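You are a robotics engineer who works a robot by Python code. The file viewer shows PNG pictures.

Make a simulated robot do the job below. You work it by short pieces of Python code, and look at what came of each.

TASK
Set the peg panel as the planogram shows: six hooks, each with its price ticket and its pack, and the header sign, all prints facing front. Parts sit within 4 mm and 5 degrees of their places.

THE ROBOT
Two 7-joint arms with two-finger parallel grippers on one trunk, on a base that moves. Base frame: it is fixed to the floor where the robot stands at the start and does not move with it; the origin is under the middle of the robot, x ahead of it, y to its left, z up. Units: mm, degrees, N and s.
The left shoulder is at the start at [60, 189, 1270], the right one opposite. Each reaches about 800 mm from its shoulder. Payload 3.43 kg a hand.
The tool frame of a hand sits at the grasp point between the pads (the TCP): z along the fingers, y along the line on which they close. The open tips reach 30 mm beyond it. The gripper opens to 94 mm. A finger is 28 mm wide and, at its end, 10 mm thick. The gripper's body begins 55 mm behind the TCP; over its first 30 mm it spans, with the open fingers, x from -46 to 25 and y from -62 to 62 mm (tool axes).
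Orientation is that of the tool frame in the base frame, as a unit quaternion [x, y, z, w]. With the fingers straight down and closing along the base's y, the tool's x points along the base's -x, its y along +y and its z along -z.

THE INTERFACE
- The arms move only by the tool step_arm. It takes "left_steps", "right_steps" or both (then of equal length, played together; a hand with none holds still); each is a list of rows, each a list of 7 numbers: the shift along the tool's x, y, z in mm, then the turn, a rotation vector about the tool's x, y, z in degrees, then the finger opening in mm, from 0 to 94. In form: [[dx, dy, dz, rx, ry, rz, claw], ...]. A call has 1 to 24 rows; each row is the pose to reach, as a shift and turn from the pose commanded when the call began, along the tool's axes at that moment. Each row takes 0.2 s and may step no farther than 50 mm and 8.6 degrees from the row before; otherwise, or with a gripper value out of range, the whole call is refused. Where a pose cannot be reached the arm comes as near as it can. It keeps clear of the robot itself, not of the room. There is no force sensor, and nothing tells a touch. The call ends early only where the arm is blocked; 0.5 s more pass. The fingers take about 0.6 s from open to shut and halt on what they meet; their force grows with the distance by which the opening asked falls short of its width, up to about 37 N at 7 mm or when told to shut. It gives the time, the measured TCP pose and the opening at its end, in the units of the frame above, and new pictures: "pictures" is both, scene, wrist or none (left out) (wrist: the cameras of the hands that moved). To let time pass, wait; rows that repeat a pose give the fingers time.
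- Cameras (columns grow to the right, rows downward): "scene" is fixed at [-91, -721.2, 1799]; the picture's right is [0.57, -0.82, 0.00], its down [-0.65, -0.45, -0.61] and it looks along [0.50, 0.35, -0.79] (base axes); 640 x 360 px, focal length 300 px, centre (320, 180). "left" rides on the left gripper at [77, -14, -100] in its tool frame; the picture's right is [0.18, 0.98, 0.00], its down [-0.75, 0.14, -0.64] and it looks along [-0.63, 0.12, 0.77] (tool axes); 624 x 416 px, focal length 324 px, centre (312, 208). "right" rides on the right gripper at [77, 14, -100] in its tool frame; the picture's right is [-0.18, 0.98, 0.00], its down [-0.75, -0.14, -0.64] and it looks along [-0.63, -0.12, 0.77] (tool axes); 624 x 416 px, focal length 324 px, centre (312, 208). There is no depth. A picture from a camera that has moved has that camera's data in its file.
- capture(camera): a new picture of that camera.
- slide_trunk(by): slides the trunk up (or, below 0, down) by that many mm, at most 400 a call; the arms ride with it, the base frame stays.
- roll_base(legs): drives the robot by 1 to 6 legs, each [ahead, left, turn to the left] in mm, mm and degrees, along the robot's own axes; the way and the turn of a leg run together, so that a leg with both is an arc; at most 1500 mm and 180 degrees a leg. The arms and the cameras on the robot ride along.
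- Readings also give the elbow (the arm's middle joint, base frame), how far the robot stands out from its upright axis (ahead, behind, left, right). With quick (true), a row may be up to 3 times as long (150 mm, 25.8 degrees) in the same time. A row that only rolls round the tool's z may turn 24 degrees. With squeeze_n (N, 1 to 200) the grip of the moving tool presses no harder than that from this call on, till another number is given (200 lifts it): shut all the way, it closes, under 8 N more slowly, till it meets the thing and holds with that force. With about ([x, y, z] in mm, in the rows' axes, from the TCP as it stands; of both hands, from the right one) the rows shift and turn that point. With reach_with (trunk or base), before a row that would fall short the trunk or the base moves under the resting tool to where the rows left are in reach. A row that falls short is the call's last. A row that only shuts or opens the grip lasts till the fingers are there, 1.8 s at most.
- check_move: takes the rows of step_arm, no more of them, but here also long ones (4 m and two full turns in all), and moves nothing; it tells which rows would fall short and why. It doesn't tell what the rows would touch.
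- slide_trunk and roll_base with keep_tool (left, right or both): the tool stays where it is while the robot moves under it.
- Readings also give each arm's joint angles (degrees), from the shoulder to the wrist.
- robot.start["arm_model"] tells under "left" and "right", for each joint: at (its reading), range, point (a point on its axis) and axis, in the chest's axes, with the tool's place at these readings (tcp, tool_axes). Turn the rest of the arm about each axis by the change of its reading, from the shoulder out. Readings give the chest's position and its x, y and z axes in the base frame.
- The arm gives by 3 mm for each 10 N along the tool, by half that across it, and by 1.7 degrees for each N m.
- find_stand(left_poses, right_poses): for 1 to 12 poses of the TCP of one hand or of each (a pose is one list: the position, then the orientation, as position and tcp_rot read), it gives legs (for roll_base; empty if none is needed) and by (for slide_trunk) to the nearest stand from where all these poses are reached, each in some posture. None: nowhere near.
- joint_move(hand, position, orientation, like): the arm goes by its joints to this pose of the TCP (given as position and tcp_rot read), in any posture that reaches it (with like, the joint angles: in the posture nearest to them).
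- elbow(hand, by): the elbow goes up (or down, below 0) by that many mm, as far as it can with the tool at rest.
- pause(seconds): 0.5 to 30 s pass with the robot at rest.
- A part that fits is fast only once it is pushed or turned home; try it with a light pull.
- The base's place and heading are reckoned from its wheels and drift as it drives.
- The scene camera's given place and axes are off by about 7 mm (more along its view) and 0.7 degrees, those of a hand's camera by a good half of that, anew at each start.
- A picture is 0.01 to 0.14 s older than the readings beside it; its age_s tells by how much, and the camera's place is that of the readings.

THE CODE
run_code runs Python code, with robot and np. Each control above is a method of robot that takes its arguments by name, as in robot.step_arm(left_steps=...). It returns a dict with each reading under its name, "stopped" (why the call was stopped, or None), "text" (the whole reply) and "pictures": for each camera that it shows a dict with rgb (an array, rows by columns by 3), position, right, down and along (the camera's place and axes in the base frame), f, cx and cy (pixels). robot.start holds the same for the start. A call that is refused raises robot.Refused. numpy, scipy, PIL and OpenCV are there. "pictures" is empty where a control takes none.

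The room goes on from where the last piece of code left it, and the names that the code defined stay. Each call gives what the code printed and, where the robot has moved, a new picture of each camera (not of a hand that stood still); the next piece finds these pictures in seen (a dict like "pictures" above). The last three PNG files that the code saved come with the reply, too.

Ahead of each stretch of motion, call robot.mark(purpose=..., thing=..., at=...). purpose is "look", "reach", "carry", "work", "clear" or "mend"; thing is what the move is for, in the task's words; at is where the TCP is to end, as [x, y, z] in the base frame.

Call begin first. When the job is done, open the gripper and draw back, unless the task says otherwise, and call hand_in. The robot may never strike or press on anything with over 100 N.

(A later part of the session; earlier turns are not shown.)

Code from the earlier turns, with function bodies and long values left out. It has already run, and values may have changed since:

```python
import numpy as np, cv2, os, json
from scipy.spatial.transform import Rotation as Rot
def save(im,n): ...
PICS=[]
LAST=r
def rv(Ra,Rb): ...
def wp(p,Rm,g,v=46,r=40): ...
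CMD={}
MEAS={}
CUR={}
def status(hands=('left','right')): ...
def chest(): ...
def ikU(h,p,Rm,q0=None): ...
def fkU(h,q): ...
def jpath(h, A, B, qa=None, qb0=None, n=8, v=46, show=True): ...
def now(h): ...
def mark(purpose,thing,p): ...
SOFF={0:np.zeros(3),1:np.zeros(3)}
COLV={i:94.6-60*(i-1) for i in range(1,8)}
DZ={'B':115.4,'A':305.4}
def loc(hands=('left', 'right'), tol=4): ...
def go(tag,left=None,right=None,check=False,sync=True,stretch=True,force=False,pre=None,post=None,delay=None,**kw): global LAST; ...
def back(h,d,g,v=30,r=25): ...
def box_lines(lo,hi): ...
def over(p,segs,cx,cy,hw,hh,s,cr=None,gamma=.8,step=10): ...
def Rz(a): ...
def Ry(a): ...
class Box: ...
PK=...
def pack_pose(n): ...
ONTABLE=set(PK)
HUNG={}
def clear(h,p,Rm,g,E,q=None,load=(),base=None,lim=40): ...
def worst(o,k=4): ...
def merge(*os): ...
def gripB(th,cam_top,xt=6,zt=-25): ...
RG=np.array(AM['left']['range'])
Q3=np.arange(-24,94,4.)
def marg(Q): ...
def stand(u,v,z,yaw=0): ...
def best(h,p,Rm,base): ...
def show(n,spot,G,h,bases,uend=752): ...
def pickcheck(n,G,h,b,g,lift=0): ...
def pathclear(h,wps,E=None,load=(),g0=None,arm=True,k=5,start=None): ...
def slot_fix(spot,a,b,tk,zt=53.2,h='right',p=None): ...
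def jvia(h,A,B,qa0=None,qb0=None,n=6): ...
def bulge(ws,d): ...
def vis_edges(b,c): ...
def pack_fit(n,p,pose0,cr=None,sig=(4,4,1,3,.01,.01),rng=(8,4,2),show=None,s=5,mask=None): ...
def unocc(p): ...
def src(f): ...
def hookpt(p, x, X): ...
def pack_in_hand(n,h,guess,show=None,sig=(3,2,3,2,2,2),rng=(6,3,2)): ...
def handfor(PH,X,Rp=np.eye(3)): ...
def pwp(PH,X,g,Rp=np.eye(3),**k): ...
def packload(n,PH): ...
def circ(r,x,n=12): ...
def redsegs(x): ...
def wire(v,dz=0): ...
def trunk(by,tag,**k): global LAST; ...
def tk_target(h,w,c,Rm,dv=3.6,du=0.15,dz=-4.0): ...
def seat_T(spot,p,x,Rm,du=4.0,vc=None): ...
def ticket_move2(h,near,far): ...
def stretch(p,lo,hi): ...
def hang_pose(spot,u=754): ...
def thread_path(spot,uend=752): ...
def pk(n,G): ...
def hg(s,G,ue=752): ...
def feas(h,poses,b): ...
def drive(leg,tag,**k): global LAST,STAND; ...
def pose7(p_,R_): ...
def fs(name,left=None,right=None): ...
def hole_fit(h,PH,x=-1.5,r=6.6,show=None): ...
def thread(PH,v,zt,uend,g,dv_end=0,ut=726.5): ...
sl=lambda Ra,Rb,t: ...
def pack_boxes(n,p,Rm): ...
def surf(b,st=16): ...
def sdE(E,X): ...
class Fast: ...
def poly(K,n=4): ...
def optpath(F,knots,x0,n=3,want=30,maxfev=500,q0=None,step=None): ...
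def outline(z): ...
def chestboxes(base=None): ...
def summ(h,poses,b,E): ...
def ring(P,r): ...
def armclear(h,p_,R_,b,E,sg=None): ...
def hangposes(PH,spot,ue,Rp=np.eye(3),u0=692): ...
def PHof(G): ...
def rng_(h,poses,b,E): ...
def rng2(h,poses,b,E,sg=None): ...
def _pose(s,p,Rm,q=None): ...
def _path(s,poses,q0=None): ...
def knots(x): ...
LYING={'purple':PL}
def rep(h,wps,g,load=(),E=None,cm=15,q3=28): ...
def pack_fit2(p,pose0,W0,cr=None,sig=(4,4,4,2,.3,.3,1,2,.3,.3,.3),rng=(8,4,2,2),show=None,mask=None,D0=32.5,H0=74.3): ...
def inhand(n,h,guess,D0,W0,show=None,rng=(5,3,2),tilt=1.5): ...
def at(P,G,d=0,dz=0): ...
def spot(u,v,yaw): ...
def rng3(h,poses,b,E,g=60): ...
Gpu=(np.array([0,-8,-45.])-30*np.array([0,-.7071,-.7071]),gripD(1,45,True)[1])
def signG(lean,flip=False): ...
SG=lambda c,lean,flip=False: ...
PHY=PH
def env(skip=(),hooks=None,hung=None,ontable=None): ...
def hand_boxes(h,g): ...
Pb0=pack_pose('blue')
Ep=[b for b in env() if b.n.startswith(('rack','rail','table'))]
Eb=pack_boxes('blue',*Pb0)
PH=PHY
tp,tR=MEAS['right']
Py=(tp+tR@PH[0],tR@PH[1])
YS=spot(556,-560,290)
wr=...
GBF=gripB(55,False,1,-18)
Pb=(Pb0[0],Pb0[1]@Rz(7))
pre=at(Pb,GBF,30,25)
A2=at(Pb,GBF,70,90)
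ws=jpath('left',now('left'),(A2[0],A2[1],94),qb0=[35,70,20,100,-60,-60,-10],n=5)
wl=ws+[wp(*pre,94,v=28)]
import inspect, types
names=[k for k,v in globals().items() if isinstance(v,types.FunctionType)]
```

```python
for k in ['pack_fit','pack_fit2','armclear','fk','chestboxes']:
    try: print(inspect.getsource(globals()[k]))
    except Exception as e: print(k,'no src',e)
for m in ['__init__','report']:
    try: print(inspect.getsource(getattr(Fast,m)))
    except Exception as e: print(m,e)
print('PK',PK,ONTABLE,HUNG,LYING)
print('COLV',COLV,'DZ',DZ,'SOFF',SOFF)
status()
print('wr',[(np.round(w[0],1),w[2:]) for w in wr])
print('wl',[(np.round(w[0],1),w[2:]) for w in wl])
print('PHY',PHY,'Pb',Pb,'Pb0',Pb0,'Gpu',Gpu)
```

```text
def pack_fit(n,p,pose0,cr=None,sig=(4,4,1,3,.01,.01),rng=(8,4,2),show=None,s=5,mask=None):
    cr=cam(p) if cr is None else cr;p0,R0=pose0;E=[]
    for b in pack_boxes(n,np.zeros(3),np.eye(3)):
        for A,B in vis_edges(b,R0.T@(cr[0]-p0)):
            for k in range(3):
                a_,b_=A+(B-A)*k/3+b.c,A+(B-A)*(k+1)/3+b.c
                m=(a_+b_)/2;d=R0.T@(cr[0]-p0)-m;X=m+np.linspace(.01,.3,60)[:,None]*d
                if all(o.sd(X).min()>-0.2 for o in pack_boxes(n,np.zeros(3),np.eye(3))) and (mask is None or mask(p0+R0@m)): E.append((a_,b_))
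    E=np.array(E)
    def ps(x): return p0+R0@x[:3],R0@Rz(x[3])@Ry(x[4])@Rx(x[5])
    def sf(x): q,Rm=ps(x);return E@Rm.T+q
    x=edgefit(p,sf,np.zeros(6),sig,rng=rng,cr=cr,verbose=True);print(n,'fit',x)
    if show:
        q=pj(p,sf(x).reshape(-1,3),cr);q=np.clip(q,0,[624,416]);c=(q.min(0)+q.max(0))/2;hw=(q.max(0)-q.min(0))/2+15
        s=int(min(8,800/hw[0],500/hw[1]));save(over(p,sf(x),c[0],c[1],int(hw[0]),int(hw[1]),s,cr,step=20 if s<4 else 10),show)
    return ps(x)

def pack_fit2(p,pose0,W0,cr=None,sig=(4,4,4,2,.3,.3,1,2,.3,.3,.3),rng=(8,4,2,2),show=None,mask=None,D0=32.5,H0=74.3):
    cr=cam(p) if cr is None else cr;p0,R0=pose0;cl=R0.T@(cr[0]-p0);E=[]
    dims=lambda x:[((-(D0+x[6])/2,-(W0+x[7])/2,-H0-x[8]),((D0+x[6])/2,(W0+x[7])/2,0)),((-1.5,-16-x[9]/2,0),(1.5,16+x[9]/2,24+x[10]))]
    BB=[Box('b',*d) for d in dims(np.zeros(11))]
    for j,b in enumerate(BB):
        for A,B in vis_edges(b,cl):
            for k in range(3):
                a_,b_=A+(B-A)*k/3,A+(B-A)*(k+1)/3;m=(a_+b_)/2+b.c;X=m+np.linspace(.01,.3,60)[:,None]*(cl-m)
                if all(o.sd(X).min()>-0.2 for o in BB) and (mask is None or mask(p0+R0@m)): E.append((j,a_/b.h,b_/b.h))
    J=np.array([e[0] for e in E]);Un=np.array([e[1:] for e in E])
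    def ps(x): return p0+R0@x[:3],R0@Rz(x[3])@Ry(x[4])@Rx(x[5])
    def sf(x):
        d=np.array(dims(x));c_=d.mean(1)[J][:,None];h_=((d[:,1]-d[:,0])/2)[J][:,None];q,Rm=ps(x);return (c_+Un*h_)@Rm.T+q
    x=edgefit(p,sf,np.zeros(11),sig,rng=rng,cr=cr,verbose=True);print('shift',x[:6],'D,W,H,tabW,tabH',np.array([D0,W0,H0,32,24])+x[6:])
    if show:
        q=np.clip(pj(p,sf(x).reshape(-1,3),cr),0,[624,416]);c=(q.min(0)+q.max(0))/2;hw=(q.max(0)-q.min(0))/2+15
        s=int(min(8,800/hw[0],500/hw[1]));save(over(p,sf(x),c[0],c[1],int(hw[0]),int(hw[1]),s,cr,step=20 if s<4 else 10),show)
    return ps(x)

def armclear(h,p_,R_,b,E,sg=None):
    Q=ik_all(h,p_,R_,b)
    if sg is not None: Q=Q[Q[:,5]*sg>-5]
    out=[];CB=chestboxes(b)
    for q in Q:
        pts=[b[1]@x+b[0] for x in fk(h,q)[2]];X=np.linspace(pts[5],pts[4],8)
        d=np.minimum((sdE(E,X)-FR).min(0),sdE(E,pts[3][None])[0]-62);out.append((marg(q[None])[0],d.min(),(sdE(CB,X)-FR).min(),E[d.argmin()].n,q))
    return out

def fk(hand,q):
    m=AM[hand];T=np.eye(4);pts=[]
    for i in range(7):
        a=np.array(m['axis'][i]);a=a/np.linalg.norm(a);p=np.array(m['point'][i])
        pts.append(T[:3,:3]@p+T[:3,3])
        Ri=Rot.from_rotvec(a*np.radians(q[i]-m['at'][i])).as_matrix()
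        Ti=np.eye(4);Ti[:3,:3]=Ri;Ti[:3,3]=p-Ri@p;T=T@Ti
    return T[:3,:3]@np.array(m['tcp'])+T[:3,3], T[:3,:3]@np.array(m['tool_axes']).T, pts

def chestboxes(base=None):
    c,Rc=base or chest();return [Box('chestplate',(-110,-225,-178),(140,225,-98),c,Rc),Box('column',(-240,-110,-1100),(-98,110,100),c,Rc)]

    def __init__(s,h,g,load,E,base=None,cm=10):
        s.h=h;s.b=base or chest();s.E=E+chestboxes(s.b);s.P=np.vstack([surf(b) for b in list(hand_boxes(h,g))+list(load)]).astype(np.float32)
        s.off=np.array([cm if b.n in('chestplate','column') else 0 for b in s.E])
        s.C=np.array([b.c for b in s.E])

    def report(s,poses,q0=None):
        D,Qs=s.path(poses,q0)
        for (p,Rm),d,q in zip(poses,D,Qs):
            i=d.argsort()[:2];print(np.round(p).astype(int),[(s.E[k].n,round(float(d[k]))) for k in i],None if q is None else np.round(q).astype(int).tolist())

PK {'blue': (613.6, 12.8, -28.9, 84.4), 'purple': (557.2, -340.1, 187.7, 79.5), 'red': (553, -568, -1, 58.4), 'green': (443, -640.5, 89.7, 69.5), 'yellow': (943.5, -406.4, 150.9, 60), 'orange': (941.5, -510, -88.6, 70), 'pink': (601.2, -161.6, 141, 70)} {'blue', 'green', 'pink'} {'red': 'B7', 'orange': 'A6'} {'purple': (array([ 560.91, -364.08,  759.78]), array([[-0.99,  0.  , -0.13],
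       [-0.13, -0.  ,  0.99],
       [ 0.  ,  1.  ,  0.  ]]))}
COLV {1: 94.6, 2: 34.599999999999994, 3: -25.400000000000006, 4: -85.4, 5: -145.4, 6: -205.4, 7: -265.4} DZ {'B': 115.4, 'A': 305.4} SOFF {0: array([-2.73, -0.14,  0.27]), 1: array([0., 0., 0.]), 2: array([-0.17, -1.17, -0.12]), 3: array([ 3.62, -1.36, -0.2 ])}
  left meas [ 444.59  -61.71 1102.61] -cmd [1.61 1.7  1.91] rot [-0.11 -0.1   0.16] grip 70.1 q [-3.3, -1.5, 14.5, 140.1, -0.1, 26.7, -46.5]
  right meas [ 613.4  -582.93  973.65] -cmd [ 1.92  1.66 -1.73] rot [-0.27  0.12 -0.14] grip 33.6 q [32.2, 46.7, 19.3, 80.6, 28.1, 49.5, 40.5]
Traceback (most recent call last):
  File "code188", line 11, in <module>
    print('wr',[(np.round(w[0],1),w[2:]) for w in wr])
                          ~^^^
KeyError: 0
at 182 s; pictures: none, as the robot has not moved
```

```python
np.set_printoptions(precision=2,suppress=True)
def sw(ws):
    for w in ws: print('  ',np.round(w['p'],1),'z',np.round(w['R'][:,2],2),'y',np.round(w['R'][:,1],2),w['g'],w['v'],w['r'])
print('wr');sw(wr);print('wl');sw(wl)
print('PHY',PHY,'\nPb',Pb,'\nPb0',Pb0,'\nGpu',Gpu,'\nYS',YS, '\nRG',RG,'\nQ3',Q3)
print(chest())
sc=robot.capture(camera='scene')['pictures']['scene']
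from PIL import Image
Image.fromarray(sc['rgb']).resize((1280,720),Image.BICUBIC).save('s.png')
Image.fromarray(CUR['left']['rgb']).resize((1248,832),Image.BICUBIC).save('l.png')
Image.fromarray(CUR['right']['rgb']).resize((1248,832),Image.BICUBIC).save('r.png')
```

```text
wr
   [ 594.3 -577.6  909.7] z [-0.28  0.3  -0.91] y [ 0.76  0.65 -0.02] 0.0 46 40
   [ 569.  -561.7  829.7] z [-0.41 -0.06 -0.91] y [-0.1   0.99 -0.02] 0.0 46 25
   [ 562.7 -557.9  790. ] z [-0.38 -0.16 -0.91] y [-0.35  0.94 -0.02] 0.0 25 6
   [ 562.7 -557.9  774.5] z [-0.38 -0.16 -0.91] y [-0.35  0.94 -0.02] 0.0 6 40
wl
   [ 497.6  -14.  1059.2] z [ 0.15  0.04 -0.99] y [0.71 0.69 0.14] 74.8 46 40
   [ 531.9   22.6 1013.7] z [ 0.3   0.01 -0.95] y [0.65 0.73 0.21] 79.6 46 40
   [548.2  43.2 970.5] z [ 0.44 -0.08 -0.89] y [0.58 0.78 0.22] 84.4 46 40
   [549.   48.  937.8] z [ 0.6  -0.21 -0.77] y [0.49 0.86 0.15] 89.2 46 40
   [538.5  43.  923.7] z [ 0.76 -0.31 -0.57] y [ 0.37  0.93 -0.  ] 94.0 46 40
   [568.9  30.8 835.7] z [ 0.76 -0.31 -0.57] y [0.37 0.93 0.  ] 94.0 28 40
PHY (array([ 14.71,   0.03, -15.67]), array([[ 0.  , -0.91,  0.41],
       [-1.  , -0.01, -0.02],
       [ 0.02, -0.41, -0.91]])) 
Pb (array([613.6,  12.8, 794.3]), array([[ 0.93,  0.37,  0.  ],
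       [-0.37,  0.93,  0.  ],
       [ 0.  ,  0.  ,  1.  ]])) 
Pb0 (array([613.6,  12.8, 794.3]), array([[ 0.88,  0.48,  0.  ],
       [-0.48,  0.88, -0.  ],
       [-0.  ,  0.  ,  1.  ]])) 
Gpu (array([  0.  ,  13.21, -23.79]), array([[ 0.  , -1.  ,  0.  ],
       [-0.71, -0.  , -0.71],
       [ 0.71,  0.  , -0.71]])) 
YS (array([ 556. , -560. ,  794.3]), array([[ 0.34,  0.94,  0.  ],
       [-0.94,  0.34,  0.  ],
       [ 0.  ,  0.  ,  1.  ]])) 
RG [[-129.  129.]
 [ -18.  155.]
 [ -26.   95.]
 [   2.  147.]
 [-164.  164.]
 [-115.   55.]
 [-172.  172.]] 
Q3 [-24. -20. -16. -12.  -8.  -4.   0.   4.   8.  12.  16.  20.  24.  28.  32.  36.  40.  44.  48.  52.  56.  60.  64.  68.  72.  76.  80.  84.  88.
  92.]
(array([ 164.01, -237.92, 1227.3 ]), array([[ 1., -0.,  0.],
       [ 0.,  1.,  0.],
       [ 0.,  0.,  1.]]))
at 182 s; pictures: s.png, l.png, r.png
```

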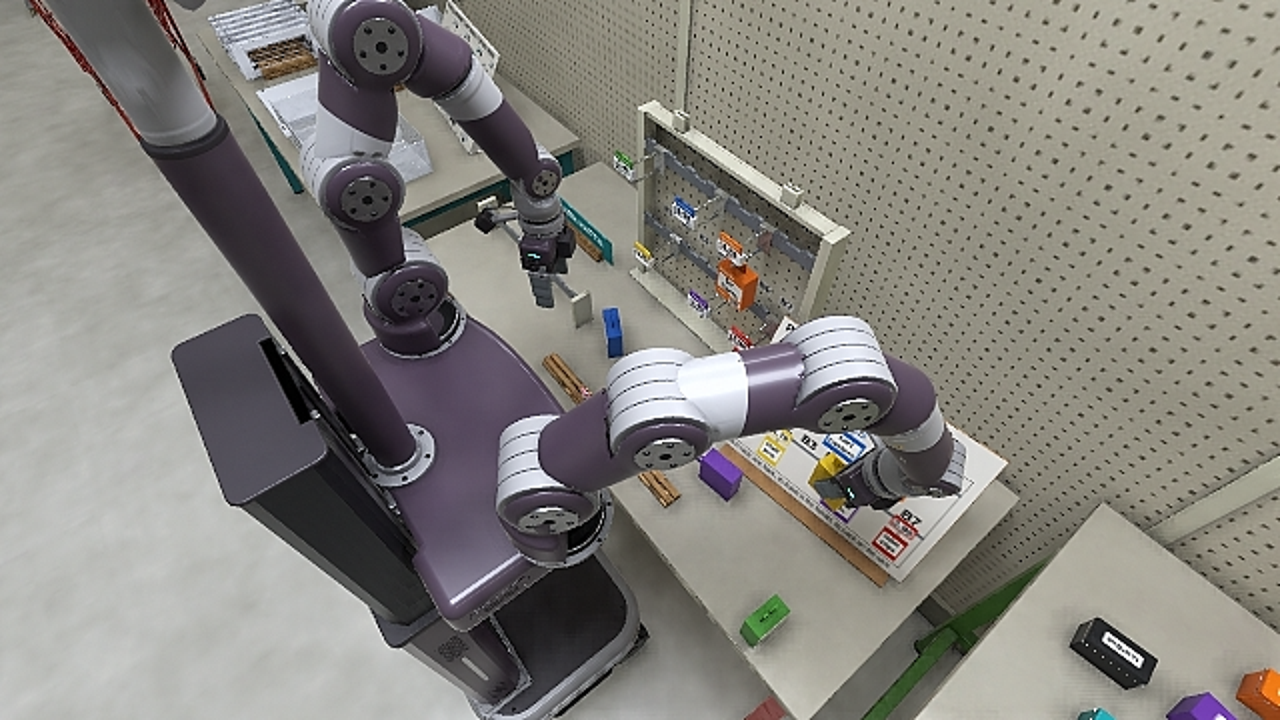

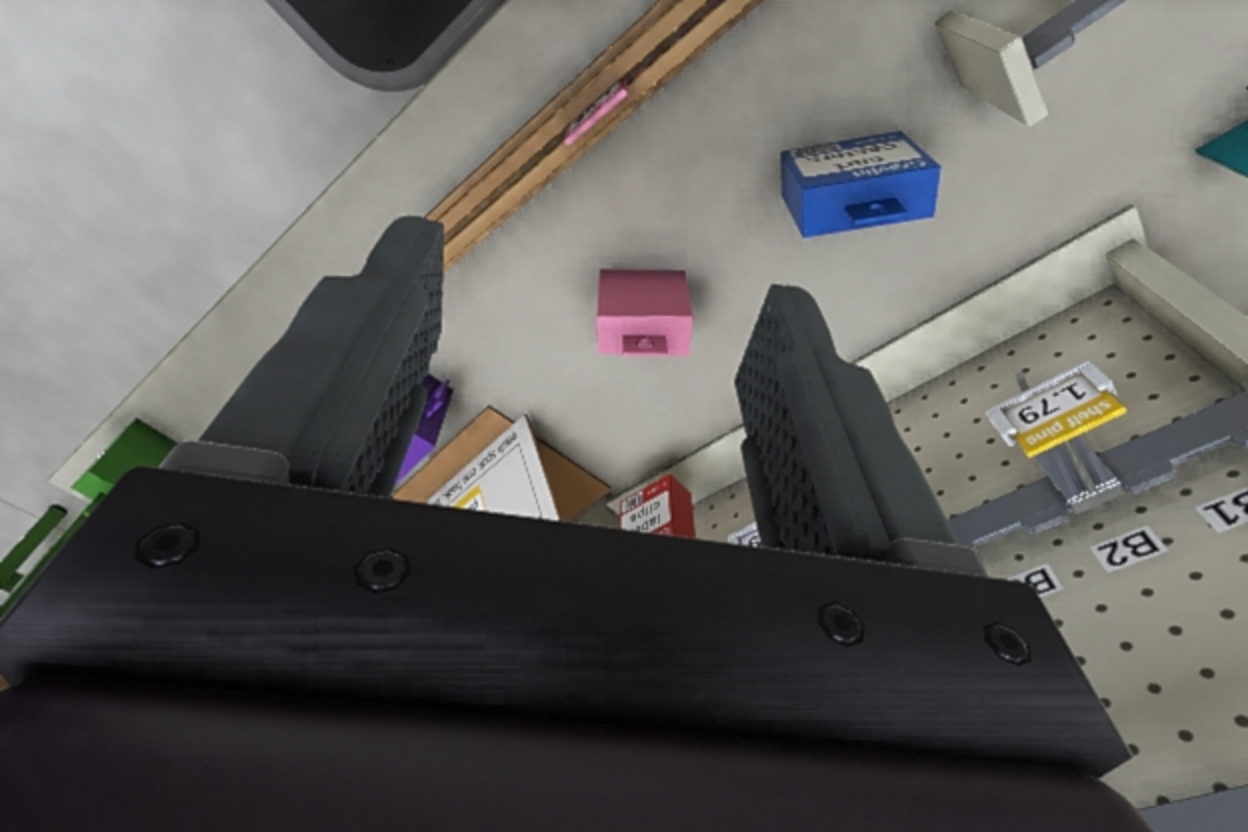

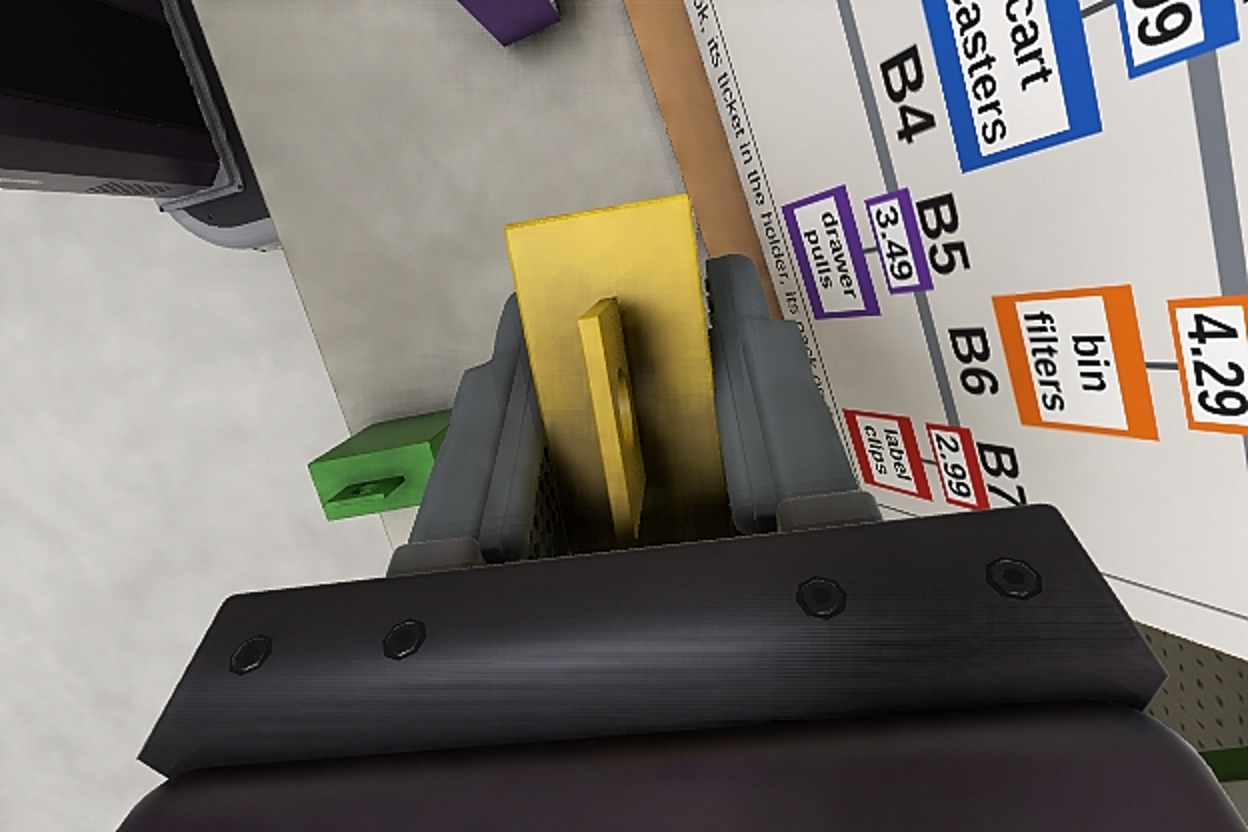

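```python
GBF=gripB(55,False,1,-18)
A2=at(Pb,GBF,70,90);A1=at(Pb,GBF,30,25)
def jcurve(h,B,qb0,shape,n=7,g0=None,g1=None):
    A=now(h);qa=np.array(LAST[h+'_joint angles'],float);qb,e=ikU(h,B[0],B[1],qb0);fa,fb=fkU(h,qa),fkU(h,qb);out=[]
    g0=A[2] if g0 is None else g0;g1=g0 if g1 is None else g1
    for t in np.linspace(0,1,n+1)[1:]:
        s=np.array([shape.get(j,lambda t:t)(t) for j in range(7)])
        p,Rm=fkU(h,qa+(qb-qa)*s);p=p+(A[0]-fa[0])*(1-t)+(np.array(B[0])-fb[0])*t
        Rm=Rm@Rot.from_rotvec(np.radians(rv(fa[1],A[1])*(1-t)+rv(fb[1],B[1])*t)).as_matrix()
        out.append(wp(p,Rm,g0+(g1-g0)*t))
    print('qb',np.round(qb),e);return out
ramp=lambda a,b:(lambda t:float(np.clip((t-a)/(b-a),0,1)))
wl=jcurve('left',A2,[44,55,27,120,-55,-66,-22],{4:ramp(.5,1)},n=6,g1=94)+[wp(*A1,94,v=28)]
rep('left',wl,94)
go('t',left=wl,right=wr,check=True)
```

```text
qb [ 44.  55.  27. 120. -55. -66. -22.] 2.421621954198373e-06
[ 451  -57 1097] [('chestplate', 66), ('column', 84)] [-2, -8, 28, 131, 0, 27, -46]
[ 470  -43 1082] [('chestplate', 63), ('column', 84)] [1, -4, 28, 131, 0, 21, -45]
[ 493  -22 1062] [('chestplate', 60), ('column', 84)] [6, 2, 28, 129, 0, 12, -42]
[ 511    2 1042] [('chestplate', 84), ('column', 84)] [10, 8, 28, 128, 0, 3, -40]
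[ 525   28 1021] [('chestplate', 84), ('column', 84)] [14, 14, 28, 127, 0, -6, -38]
[535  57 999] [('chestplate', 84), ('column', 84)] [19, 20, 28, 126, -1, -15, -35]
[545  78 969] [('chestplate', 84), ('column', 84)] [25, 29, 28, 124, -14, -29, -29]
[549  80 949] [('chestplate', 84), ('column', 84)] [30, 36, 28, 123, -25, -39, -27]
[549  73 935] [('chestplate', 84), ('column', 84)] [35, 42, 28, 122, -34, -48, -26]
[546  63 928] [('chestplate', 84), ('column', 84)] [39, 47, 28, 121, -43, -56, -24]
[542  50 924] [('chestplate', 84), ('column', 84)] [42, 52, 28, 120, -50, -62, -23]
[548  40 898] [('rackR', 59), ('rackbar', 62)] [42, 60, 28, 114, -53, -67, -22]
[556  36 872] [('rackR', 36), ('rackbar', 42)] [39, 65, 28, 109, -51, -67, -21]
[565  32 847] [('rackR', 21), ('rackbar', 27)] [37, 69, 28, 104, -50, -68, -20]
[569  31 836] [('rackR', 15), ('blue', 18)] [37, 72, 28, 101, -49, -67, -19]
t 20 rows: every row is in reach
at 182 s; pictures: scene
```

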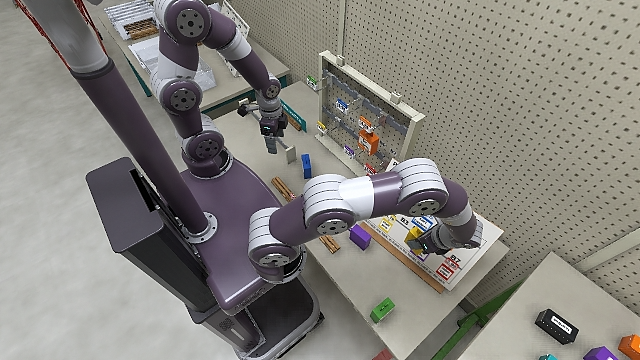

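```python
rep('right',wr,33,load=packload('yellow',PHY))
mark('carry','yellow pack (shelf pins)',wr[-1]['p'])
go('yset',left=wl,right=wr)
PHY2=inhand('yellow','right',PHY,32.5,59,show='a.png')
p,Rm=MEAS['right'];print('yellow top',p+Rm@PHY2[0],rv(YS[1],Rm@PHY2[1]))
```

```text
[ 613 -583  971] [('chestplate', 84), ('column', 84)] [32, 44, 28, 73, 27, 52, 41]
[ 610 -582  963] [('chestplate', 84), ('column', 84)] [31, 46, 28, 71, 24, 53, 37]
[ 607 -581  952] [('chestplate', 84), ('column', 84)] [31, 48, 28, 68, 21, 55, 33]
[ 604 -580  941] [('chestplate', 84), ('column', 84)] [30, 54, 20, 72, 19, 55, 28]
[ 600 -579  930] [('chestplate', 84), ('column', 84)] [29, 60, 12, 75, 16, 55, 23]
[ 597 -578  919] [('chestplate', 84), ('column', 84)] [28, 64, 8, 76, 13, 55, 19]
[ 594 -577  908] [('chestplate', 84), ('column', 84)] [26, 65, 8, 75, 10, 55, 15]
[ 590 -575  897] [('chestplate', 84), ('column', 84)] [25, 67, 8, 74, 7, 55, 11]
[ 587 -573  886] [('chestplate', 84), ('column', 84)] [24, 67, 12, 71, 4, 54, 7]
[ 583 -571  875] [('chestplate', 84), ('column', 84)] [22, 65, 20, 65, 0, 55, 3]
[ 580 -568  863] [('green', 82), ('column', 84)] [21, 63, 28, 59, -3, 55, -1]
[ 576 -566  852] [('green', 76), ('table', 78)] [19, 64, 28, 59, -6, 53, -4]
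[ 573 -564  841] [('table', 67), ('planobase', 72)] [18, 65, 28, 60, -9, 51, -8]
[ 569 -562  830] [('table', 56), ('planobase', 66)] [16, 66, 28, 61, -13, 48, -11]
[ 567 -561  818] [('table', 44), ('planobase', 59)] [15, 68, 28, 61, -15, 46, -12]
[ 565 -560  807] [('table', 33), ('planobase', 53)] [15, 69, 28, 61, -17, 45, -14]
[ 564 -558  796] [('table', 22), ('planobase', 49)] [14, 71, 28, 60, -20, 43, -15]
[ 563 -558  785] [('table', 11), ('planobase', 47)] [13, 72, 28, 59, -21, 42, -15]
[ 563 -558  779] [('table', 5), ('planobase', 47)] [13, 74, 28, 58, -21, 42, -15]
[ 563 -558  774] [('table', 0), ('planobase', 47)] [13, 74, 28, 57, -21, 42, -15]
20 rows, t 187.3
yset {'left': 146, 'right': 147}
  left meas [570.29  32.21 835.42] -cmd [ 1.36  1.45 -0.29] rot [ 0.03 -0.16 -0.15] grip 94.0 q [37.6, 65.6, 38.5, 94.8, -50.5, -66.1, -17.7]
  right meas [ 563.84 -557.42  774.74] -cmd [1.15 0.47 0.26] rot [-0.19  0.01 -0.03] grip 33.6 q [13.4, 78.0, 17.8, 66.4, -22.0, 40.0, -14.2]
edges 52 med res 0.17 sd [0.14 0.1  1.11 0.2  0.25 0.88 0.31 0.17 0.05 0.53 0.05]
shift [ 0.04 -0.48 -0.93  0.29 -0.41 -0.34] D,W,H,tabW,tabH [30.34 59.05 74.3  31.69 24.  ]
in tool [ 14.77   0.02 -14.62] turn [-0.34 -0.42  0.29]
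yellow top [ 556.74 -559.78  794.13] [-0.35 -0.22  0.24]
at 187 s; pictures: scene, right, left, a.png
```

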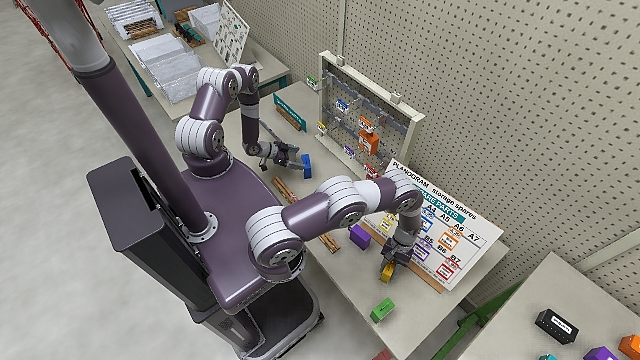

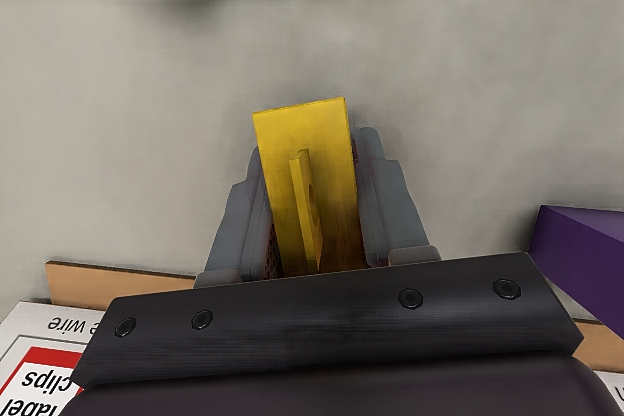

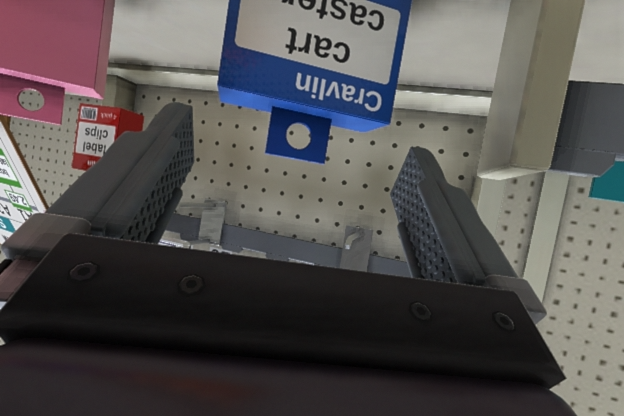

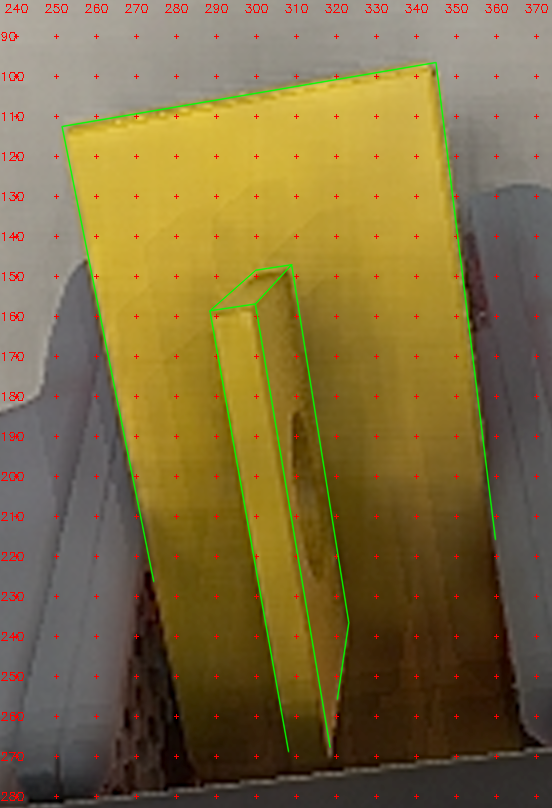

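```python
pl=CUR['left'];f=unocc(pl)
Pbm=pack_fit2(pl,Pb0,84.4,sig=(4,4,1,3,.1,.1,.5,1,.2,.3,.3),mask=f,D0=33.3,show='a.png')
print(Pbm[0],np.degrees(np.arctan2(Pbm[1][1,0],Pbm[1][0,0])))
segs=box_lines((565,101.5,720),(616.5,114,812))
save(over(pl,segs,500,110,120,110,4,step=20),'b.png')
# both views together
pl0=PICS[[p['id'] for p in PICS if p['cam']=='left' and p['id']<146][-1]]
Pbm0=pack_fit2(pl0,Pb0,84.4,sig=(4,4,1,3,.1,.1,.5,1,.2,.3,.3),D0=33.3,show='c.png')
print(Pbm0[0],np.degrees(np.arctan2(Pbm0[1][1,0],Pbm0[1][0,0])))
```

```text
edges 58 med res 0.2 sd [1.22 0.23 0.27 0.48 0.09 0.09 0.44 0.65 0.2  0.26 0.2 ]
shift [ 1.13  0.7   0.19  0.33 -0.   -0.03] D,W,H,tabW,tabH [33.46 84.77 74.3  31.88 23.95]
[614.93  12.86 794.49] -28.56609083774721
edges 33 med res 0.23 sd [0.49 0.4  0.97 0.59 0.11 0.1  0.41 0.49 0.21 0.3  0.29]
shift [-1.61  0.29  0.06  0.46  0.03  0.  ] D,W,H,tabW,tabH [33.16 84.38 74.33 32.   24.02]
[612.33  13.83 794.36] -28.440012056626262
at 187 s; pictures: a.png, b.png, c.png
```

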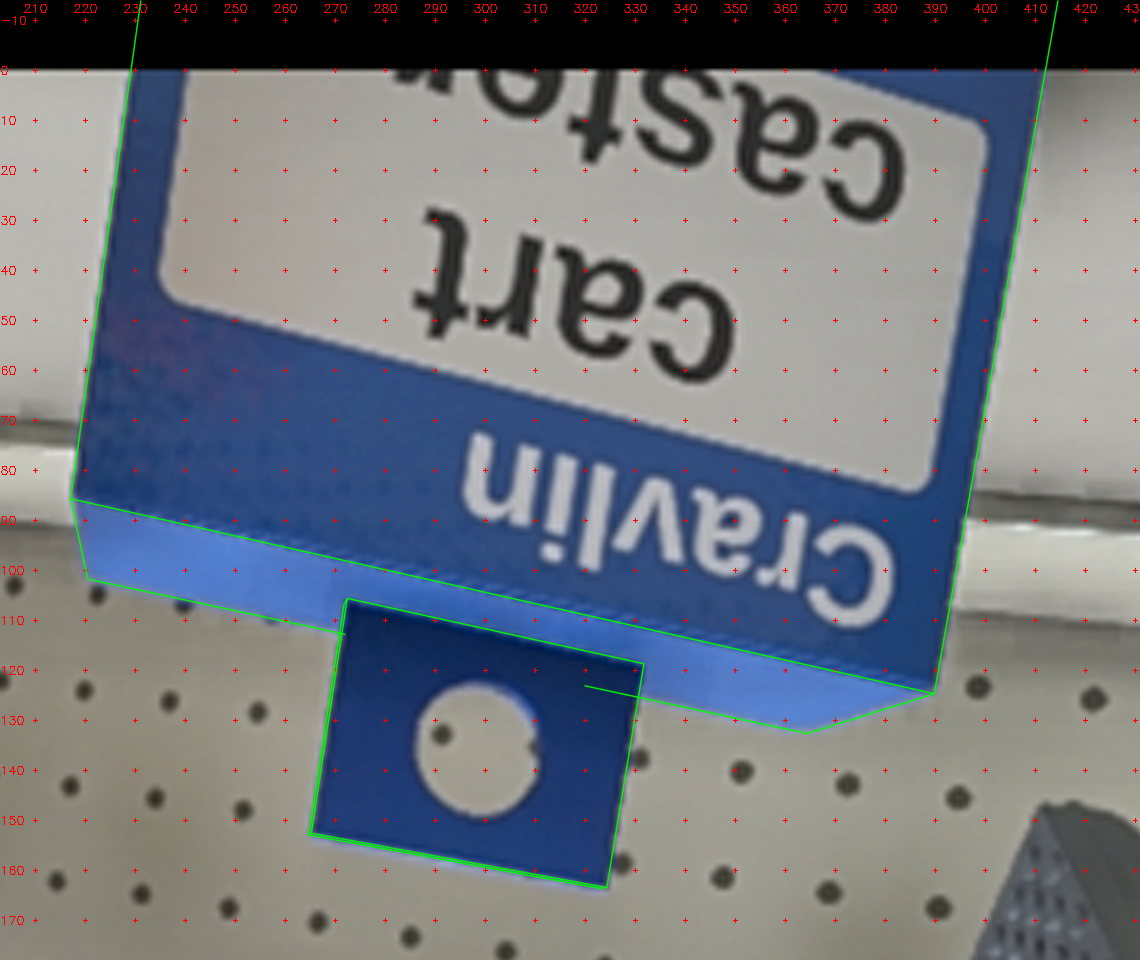

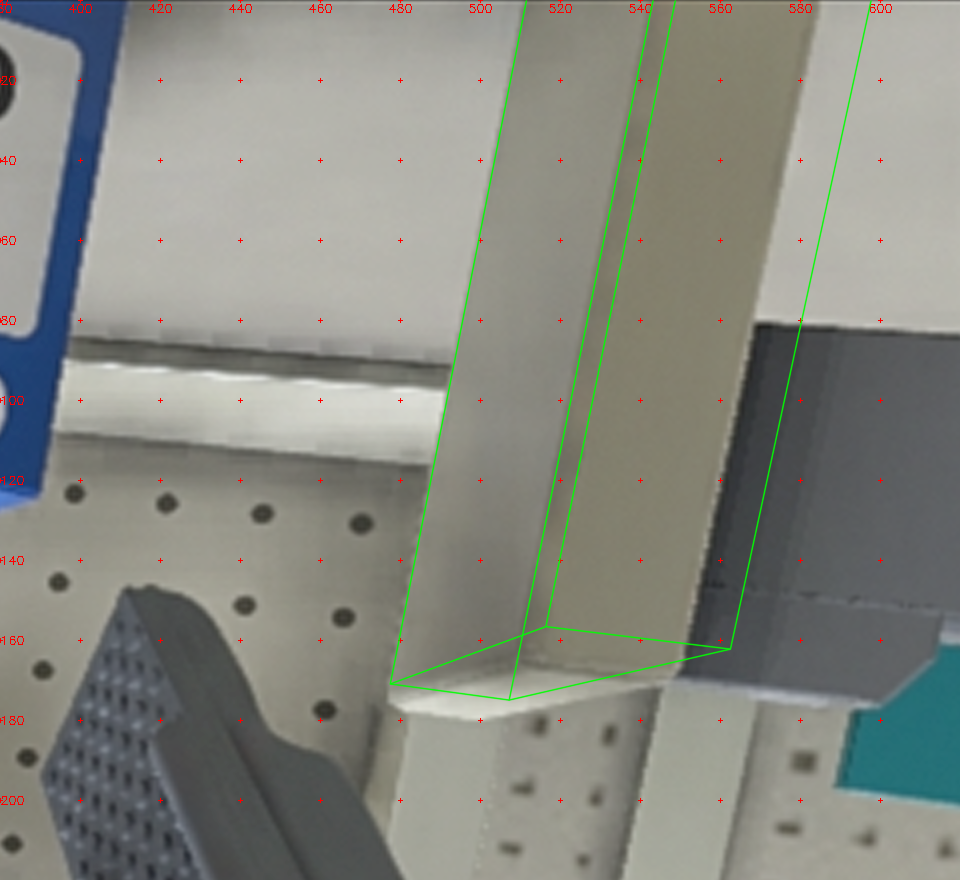

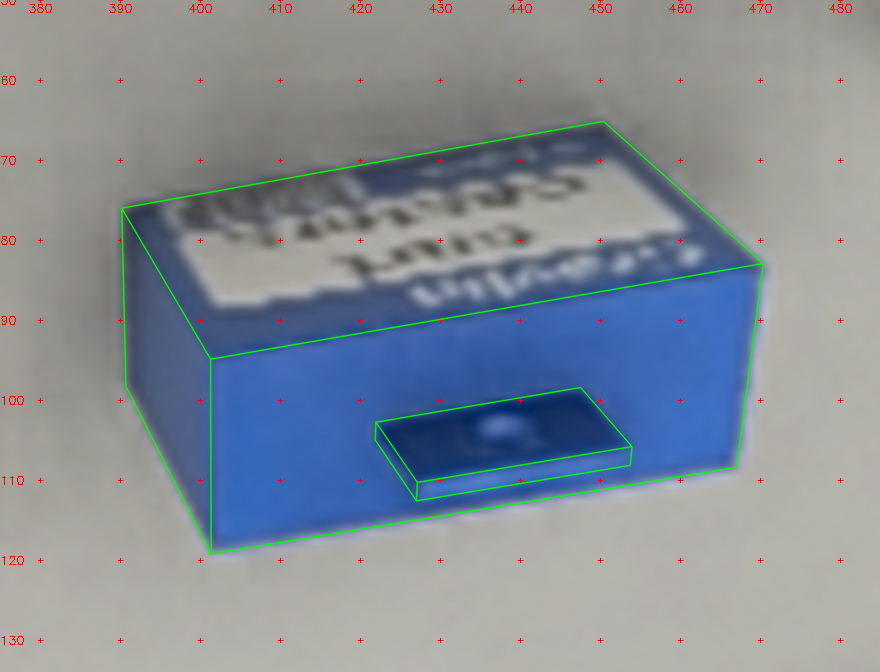

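```python
PK['blue']=(614.3,13.1,-28.5,84.6);PK['yellow']=(556.7,-559.8,290.2,60);ONTABLE.add('yellow')
Pb0=pack_pose('blue');E=env()
for dy in (-1,0,1):
  for yw in (5,7):
    Pb=(Pb0[0]+Pb0[1]@[0,dy,0],Pb0[1]@Rz(yw))
    print(dy,yw,worst(merge(*[clear('left',*at(Pb,GBF,d,dz),94,E) for d,dz in((30,25),(20,16),(10,8),(0,0))]),5))
b=chest();PL=LYING['purple']
PU=spot(566,-440,7.5)
for nm,G in (('Gpu',Gpu),('flip',(Gpu[0],Gpu[1]@Rz(180)))):
    print(nm)
    for lab,P in (('pre',at(PL,G,80)),('pick',at(PL,G)),('lift',at(PL,G,0,45)),('up45',at(PU,G,0,45)),('set',at(PU,G)),('out',at(PU,G,70))):
        print(' ',lab,np.round(P[0]),best('right',*P,b),worst(clear('right',*P,54,env(skip=('purple',))),2))
GF=gripB(63,False,3,-20)
for P in (at(PU,GF,50,20),at(PU,GF))+tuple(hangposes(PHof(GF),'B5',752)): print(np.round(P[0]),best('right',*P,b))
```

```text
-1 5 [('finger', 'blue', 0.4), ('carrier', 'rackR', 2.0), ('finger', 'rackR', 2.4), ('tip', 'blue', 2.4), ('block', 'rackR', 13.9)]
-1 7 [('finger', 'blue', -0.0), ('tip', 'blue', 2.0), ('carrier', 'rackR', 3.4), ('finger', 'rackR', 3.8), ('block', 'rackR', 16.7)]
0 5 [('carrier', 'rackR', 1.1), ('finger', 'blue', 1.4), ('finger', 'rackR', 1.7), ('tip', 'blue', 3.4), ('block', 'rackR', 12.9)]
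0 7 [('finger', 'blue', 1.0), ('carrier', 'rackR', 2.5), ('tip', 'blue', 3.0), ('finger', 'rackR', 3.1), ('block', 'rackR', 15.7)]
1 5 [('carrier', 'rackR', 0.3), ('finger', 'rackR', 1.3), ('finger', 'blue', 2.2), ('tip', 'blue', 2.7), ('block', 'rackR', 11.9)]
1 7 [('carrier', 'rackR', 1.8), ('finger', 'blue', 2.0), ('tip', 'blue', 2.2), ('finger', 'rackR', 2.4), ('block', 'rackR', 14.7)]
Gpu
  pre [ 557. -332.  830.] [[-37, 73, 20, 77, -52, 51, 168], [-37, 73, 20, 77, 128, -51, -12]] [('camera', 'pinktab', 20.2), ('camera', 'pink', 37.0)]
  pick [ 564. -388.  773.] [[-29, 74, 40, 55, -59, 50, 167], [-29, 82, 20, 72, 117, -48, -8]] [('tip', 'planobase', 20.1), ('tip', 'table', 21.9)]
  lift [ 564. -388.  818.] [[-29, 63, 44, 62, -59, 50, 167], [-29, 74, 20, 81, 117, -47, -7]] []
  up45 [ 564. -427.  816.] [[-24, 81, 4, 95, -74, 45, 1], [-24, 50, 84, 23, 124, -55, 153]] []
  set [ 564. -427.  771.] [[-24, 92, 0, 89, -74, 45, 0], [-24, 64, 76, 18, 123, -54, 154]] [('tip', 'table', 19.4), ('tip', 'planobase', 21.6)]
  out [ 558. -378.  820.] [[-31, 85, -4, 96, -64, 46, -3], [-31, 52, 80, 23, 131, -59, 153]] []
flip
  pre [ 557. -332.  830.] [[-37, 84, -4, 92, -54, 49, -9], [-37, 55, 72, 26, 136, -62, 153]] []
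  pick [ 564. -388.  773.] [[-29, 94, -4, 87, -65, 46, -4], [-29, 67, 68, 23, 128, -56, 155]] [('tip', 'planobase', 20.1), ('tip', 'table', 21.9)]
  lift [ 564. -388.  818.] [[-29, 85, -4, 96, -65, 46, -4], [-29, 53, 80, 22, 130, -59, 152]] []
  up45 [ 564. -427.  816.] [[-24, 57, 56, 56, -64, 49, 166], [-24, 73, 20, 85, 108, -45, -2]] []
  set [ 564. -427.  771.] [[-24, 69, 52, 49, -64, 49, 166], [-24, 82, 20, 76, 108, -46, -3]] [('tip', 'table', 19.4), ('tip', 'planobase', 21.6)]
  out [ 558. -378.  820.] [[-31, 62, 44, 63, -58, 50, 167], [-31, 73, 20, 82, 118, -47, -6]] []
[ 498. -449.  831.] [[27, 58, 80, 74, -31, -90, -17]]
[ 542. -443.  788.] [[17, 75, 60, 74, -22, -89, -12]]
[ 668. -145.  860.] [[-47, 59, 76, 17, -116, 47, 152], [-47, 76, 20, 75, 51, -57, -7]]
[ 703. -145.  859.] [[-43, 64, 68, 17, -117, 44, 149], [-43, 78, 20, 68, 50, -53, -12]]
[ 714. -145.  855.] [[-42, 67, 64, 17, -118, 43, 148], [-42, 79, 20, 64, 50, -52, -14]]
[ 728. -145.  851.] [[-41, 71, 60, 16, -118, 41, 147], [-41, 81, 20, 60, 50, -50, -16]]
at 187 s; pictures: none, as the robot has not moved
```

```python
def jcurve(h,B,qb0,shape={},n=7,g0=None,g1=None,A=None,qa0=None,bul=(0,0,0),v=46,fixq3=False):
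    if A is None: A=now(h);qa=np.array(LAST[h+'_joint angles'],float)
    else: qa=ikU(h,A[0],A[1],LAST[h+'_joint angles'] if qa0 is None else qa0)[0]
    qb,e=ikU(h,B[0],B[1],qb0);fa,fb=fkU(h,qa),fkU(h,qb);out=[]
    g0=CMD[h][2] if g0 is None else g0;g1=g0 if g1 is None else g1
    for t in np.linspace(0,1,n+1)[1:]:
        s=np.array([shape.get(j,lambda t:t)(t) for j in range(7)])
        p,Rm=fkU(h,qa+(qb-qa)*s);p=p+(A[0]-fa[0])*(1-t)+(np.array(B[0])-fb[0])*t+np.array(bul)*np.sin(np.pi*t)
        Rm=Rm@Rot.from_rotvec(np.radians(rv(fa[1],A[1])*(1-t)+rv(fb[1],B[1])*t)).as_matrix()
        out.append(wp(p,Rm,g0+(g1-g0)*t,v=v))
    print('qa',np.round(qa),'qb',np.round(qb),round(e,2));return out
Pb=(Pb0[0],Pb0[1]@Rz(7))
wl=[wp(*at(Pb,GBF,18,15),94,v=18),wp(*at(Pb,GBF),94,v=12)]
Gfl=(Gpu[0],Gpu[1]@Rz(180))
w0=back('right',75,54);B=at(PL,Gfl,85)
wr=[w0]+jcurve('right',B,[-37,84,-4,92,-54,49,-9],A=(w0['p'],w0['R']),g0=54,g1=58,bul=(-10,0,45),n=5)
rep('right',wr,54)
go('t',left=wl,right=wr,pre={'right':54},check=True)
# roll check, both ways, by the arm's own solver
def rollpath(G,sg):
    a=at(PL,G,0,45);c=at(PU,G,0,45)
    return [wp(*at(PL,G),0),wp(*a,0)]+[wp(a[0]+(c[0]-a[0])*t,a[1]@Rz(sg*180*t),0) for t in(.25,.5,.75,1)]+[wp(*at(PU,G),0)]
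go('t',right=wr+rollpath(Gfl,-1),check=True)
go('t',right=wr+rollpath(Gfl,1),check=True)
```

```text
qa [ 11.  70.  15.  70. -18.  47. -17.] qb [-37.  84.  -4.  92. -53.  50. -10.] 0.0
[ 569 -555  786] [('yellow', 8), ('yellowtab', 23)] [13, 76, 20, 64, -21, 42, -15]
[ 579 -551  812] [('yellow', 8), ('yellowtab', 23)] [12, 71, 24, 62, -19, 45, -16]
[ 590 -543  840] [('yellow', 17), ('yellowtab', 22)] [11, 65, 28, 61, -18, 48, -17]
[ 588 -519  856] [('yellowtab', 19), ('yellow', 34)] [6, 62, 28, 65, -22, 49, -17]
[ 584 -496  866] [('yellowtab', 34), ('purple', 43)] [1, 60, 28, 68, -25, 49, -16]
[ 580 -474  873] [('purple', 41), ('yellowtab', 52)] [-4, 59, 28, 71, -28, 50, -16]
[ 576 -452  878] [('purple', 45), ('yellowtab', 72)] [-9, 58, 28, 73, -31, 50, -15]
[ 573 -431  878] [('purple', 46), ('chestplate', 84)] [-14, 58, 28, 75, -35, 50, -15]
[ 569 -410  876] [('purple', 43), ('purpletab', 81)] [-19, 59, 28, 75, -38, 51, -14]
[ 566 -390  868] [('purple', 37), ('purpletab', 69)] [-23, 61, 28, 75, -41, 51, -14]
[ 563 -369  859] [('purple', 29), ('purpletab', 57)] [-28, 63, 28, 74, -44, 51, -14]
[ 560 -349  847] [('purple', 19), ('purpletab', 47)] [-33, 66, 28, 73, -47, 52, -14]
[ 557 -334  837] [('purple', 21), ('purpletab', 39)] [-36, 68, 28, 71, -50, 52, -14]
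[ 556 -328  833] [('purple', 22), ('purpletab', 37)] [-37, 69, 28, 71, -51, 52, -14]
t 15 rows: every row is in reach
t 39 rows: right hand would fall short: row 18, 19, 20, 21 (row 18: joint 6 at its end (1 is at the shoulder); short by 3.0 mm and 303.0 degrees; another posture of the arm reaches the last pose; with reach_with the robot looks for a place from which the rows are in reach)
t 39 rows: every row is in reach
at 187 s; pictures: scene
```

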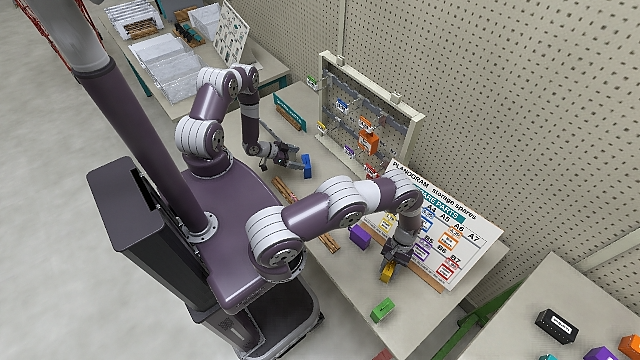

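```python
mark('reach','blue pack (cart casters)',wl[-1]['p'])
go('bl_in',left=wl,right=wr,pre={'right':54})
pr=CUR['right']
PLm=pack_fit2(pr,PL,79.5,sig=(4,.5,4,.1,3,.1,.5,1,.5,.3,.3),mask=unocc(pr),D0=33.3,show='a.png');print(PLm,PL)
PHB0=inhand('blue','left',(MEAS['left'][1].T@(Pb0[0]-MEAS['left'][0]),MEAS['left'][1].T@Pb0[1]),33.3,84.6,show='b.png')
print('want',PHof(GBF)[0])
```

```text
15 rows, t 192.0
bl_in {'left': 148, 'right': 149}
  left meas [593.33  21.2  791.2 ] -cmd [ 0.96 -0.54 -2.31] rot [ 0.33 -0.1   0.03] grip 94.0 q [32.0, 74.7, 36.4, 85.1, -46.6, -65.6, -14.2]
  right meas [ 553.79 -330.23  834.01] -cmd [-2.47 -2.16  0.92] rot [0.12 0.04 0.2 ] grip 57.8 q [-38.0, 69.4, 24.0, 75.9, -51.7, 51.2, -11.5]
edges 44 med res 0.04 sd [0.11 0.48 0.2  0.09 0.14 0.1  0.17 1.13 0.36 0.3  0.3 ]
shift [-0.28  0.02  0.64 -0.01  0.26 -0.02] D,W,H,tabW,tabH [33.5  80.53 74.19 31.98 24.  ]
(array([ 561.1 , -363.42,  759.8 ]), array([[-0.99, -0.  , -0.13],
       [-0.13, -0.  ,  0.99],
       [-0.  ,  1.  ,  0.  ]])) (array([ 560.91, -364.08,  759.78]), array([[-0.99,  0.  , -0.13],
       [-0.13, -0.  ,  0.99],
       [ 0.  ,  1.  ,  0.  ]]))
edges 64 med res 0.07 sd [0.3  0.08 0.07 0.45 0.26 0.09 0.15 0.18 0.05 0.22 0.05]
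shift [-0.74  0.94 -0.63 -0.41  0.04 -0.13] D,W,H,tabW,tabH [33.31 84.36 74.31 31.78 24.  ]
in tool [-14.54   1.27  16.51] turn [-0.13  0.04 -0.41]
want [-14.17   0.    18.86]
at 192 s; pictures: scene, right, left, a.png, b.png
```

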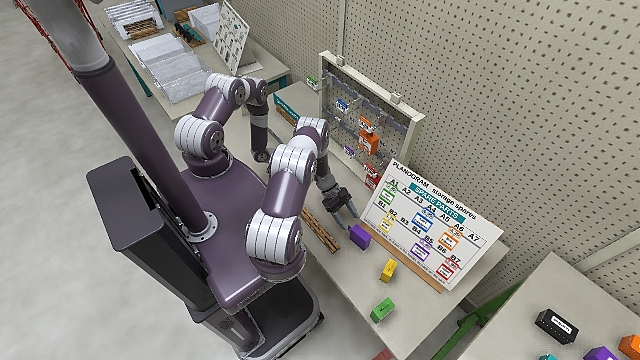

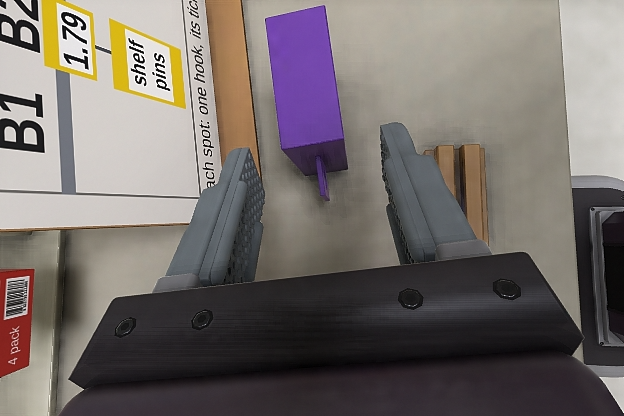

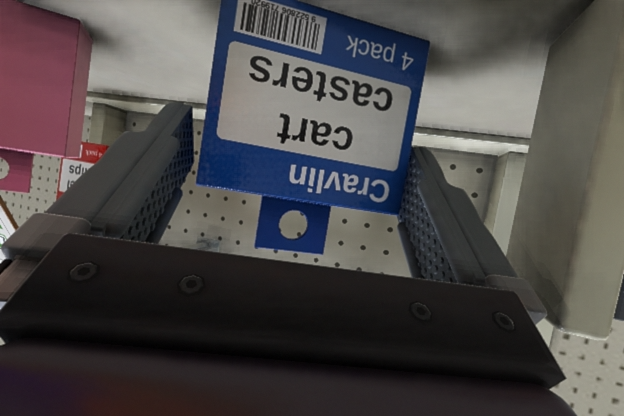

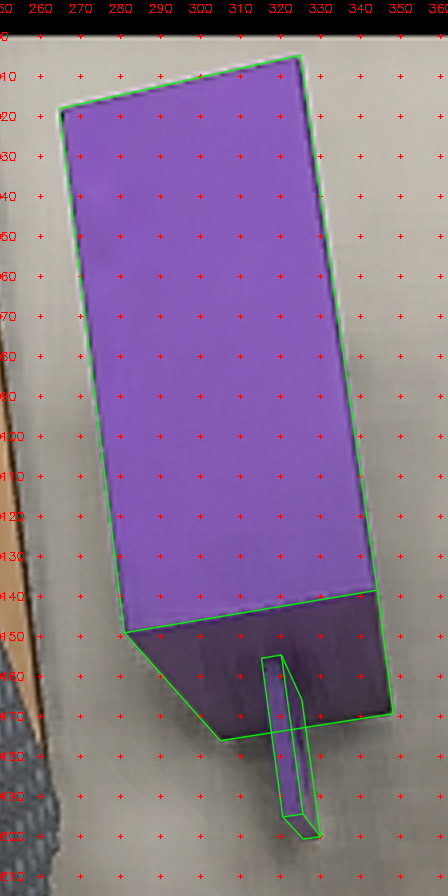

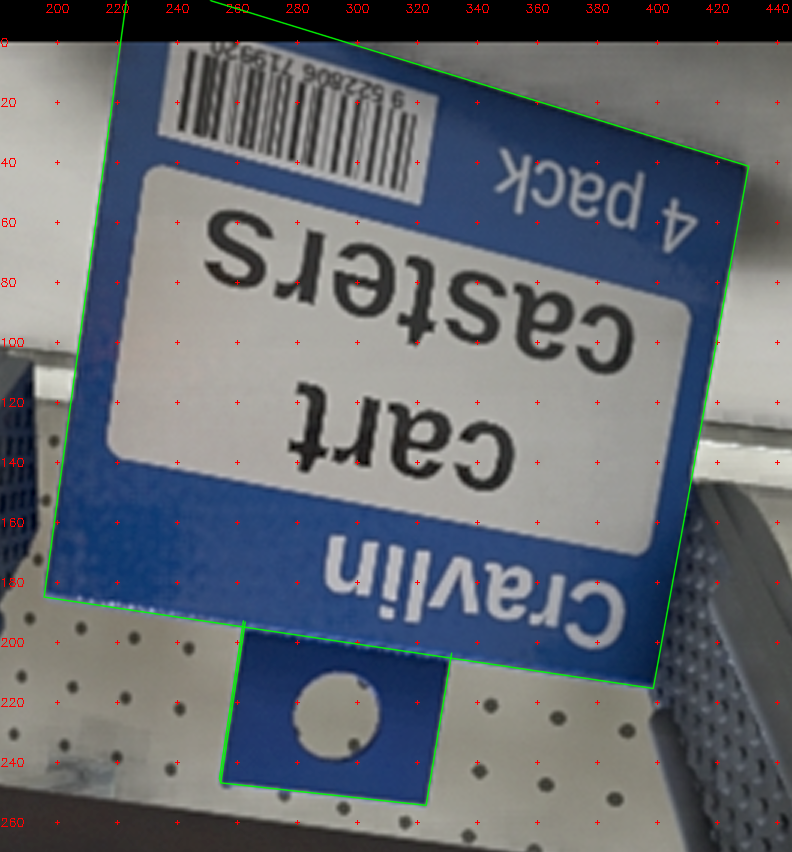

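```python
PL=(np.array([561.05,-363.6,760.0]),PLm[1]);LYING['purple']=PL
wr=[wp(*at(PL,Gfl,40),54,v=36),wp(*at(PL,Gfl),52,v=22)]
mark('mend','purple pack (drawer pulls)',wr[-1]['p'])
go('pu_grip',right=wr,post={'right':0,'left':0},sync=('right',))
PHB=inhand('blue','left',(PHB0[0]*[1,0,1],PHB0[1]@Rz(7.4)),33.3,83,show='a.png')
PHP=inhand('purple','right',PHof(Gfl),31,79.5,show='b.png')
```

```text
7 rows, t 194.4
pu_grip {'left': 150, 'right': 151}
  left meas [592.63  20.66 792.48] -cmd [ 0.27 -1.08 -1.02] rot [0.16 0.11 0.17] grip 85.3 q [31.7, 74.3, 36.5, 85.4, -46.1, -65.4, -14.5]
  right meas [ 564.   -386.27  771.46] -cmd [-0.2   0.91 -1.74] rot [-0.02  0.12 -0.03] grip 36.2 q [-29.9, 79.1, 25.7, 68.3, -61.9, 48.1, -8.5]
edges 55 med res 0.07 sd [0.33 0.07 0.07 0.57 0.31 0.12 0.15 0.18 0.05 0.22 0.05]
shift [ 0.07 -0.41 -0.67 -7.33 -0.22  0.15] D,W,H,tabW,tabH [33.3  82.57 74.31 31.21 24.  ]
in tool [-14.03  -0.41  16.95] turn [ 0.14 -0.23 -7.32]
edges 42 med res 0.32 sd [0.2  0.73 0.47 0.29 0.14 0.71 0.15 0.15 0.05 0.5  0.05]
shift [ 0.07  0.99  0.73 -0.06 -0.54  3.98] D,W,H,tabW,tabH [31.01 79.5  74.3  31.99 24.  ]
in tool [-25.98   0.07  -8.69] turn [ 3.98 -0.54 -0.04]
at 194 s; pictures: scene, right, left, a.png, b.png
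```

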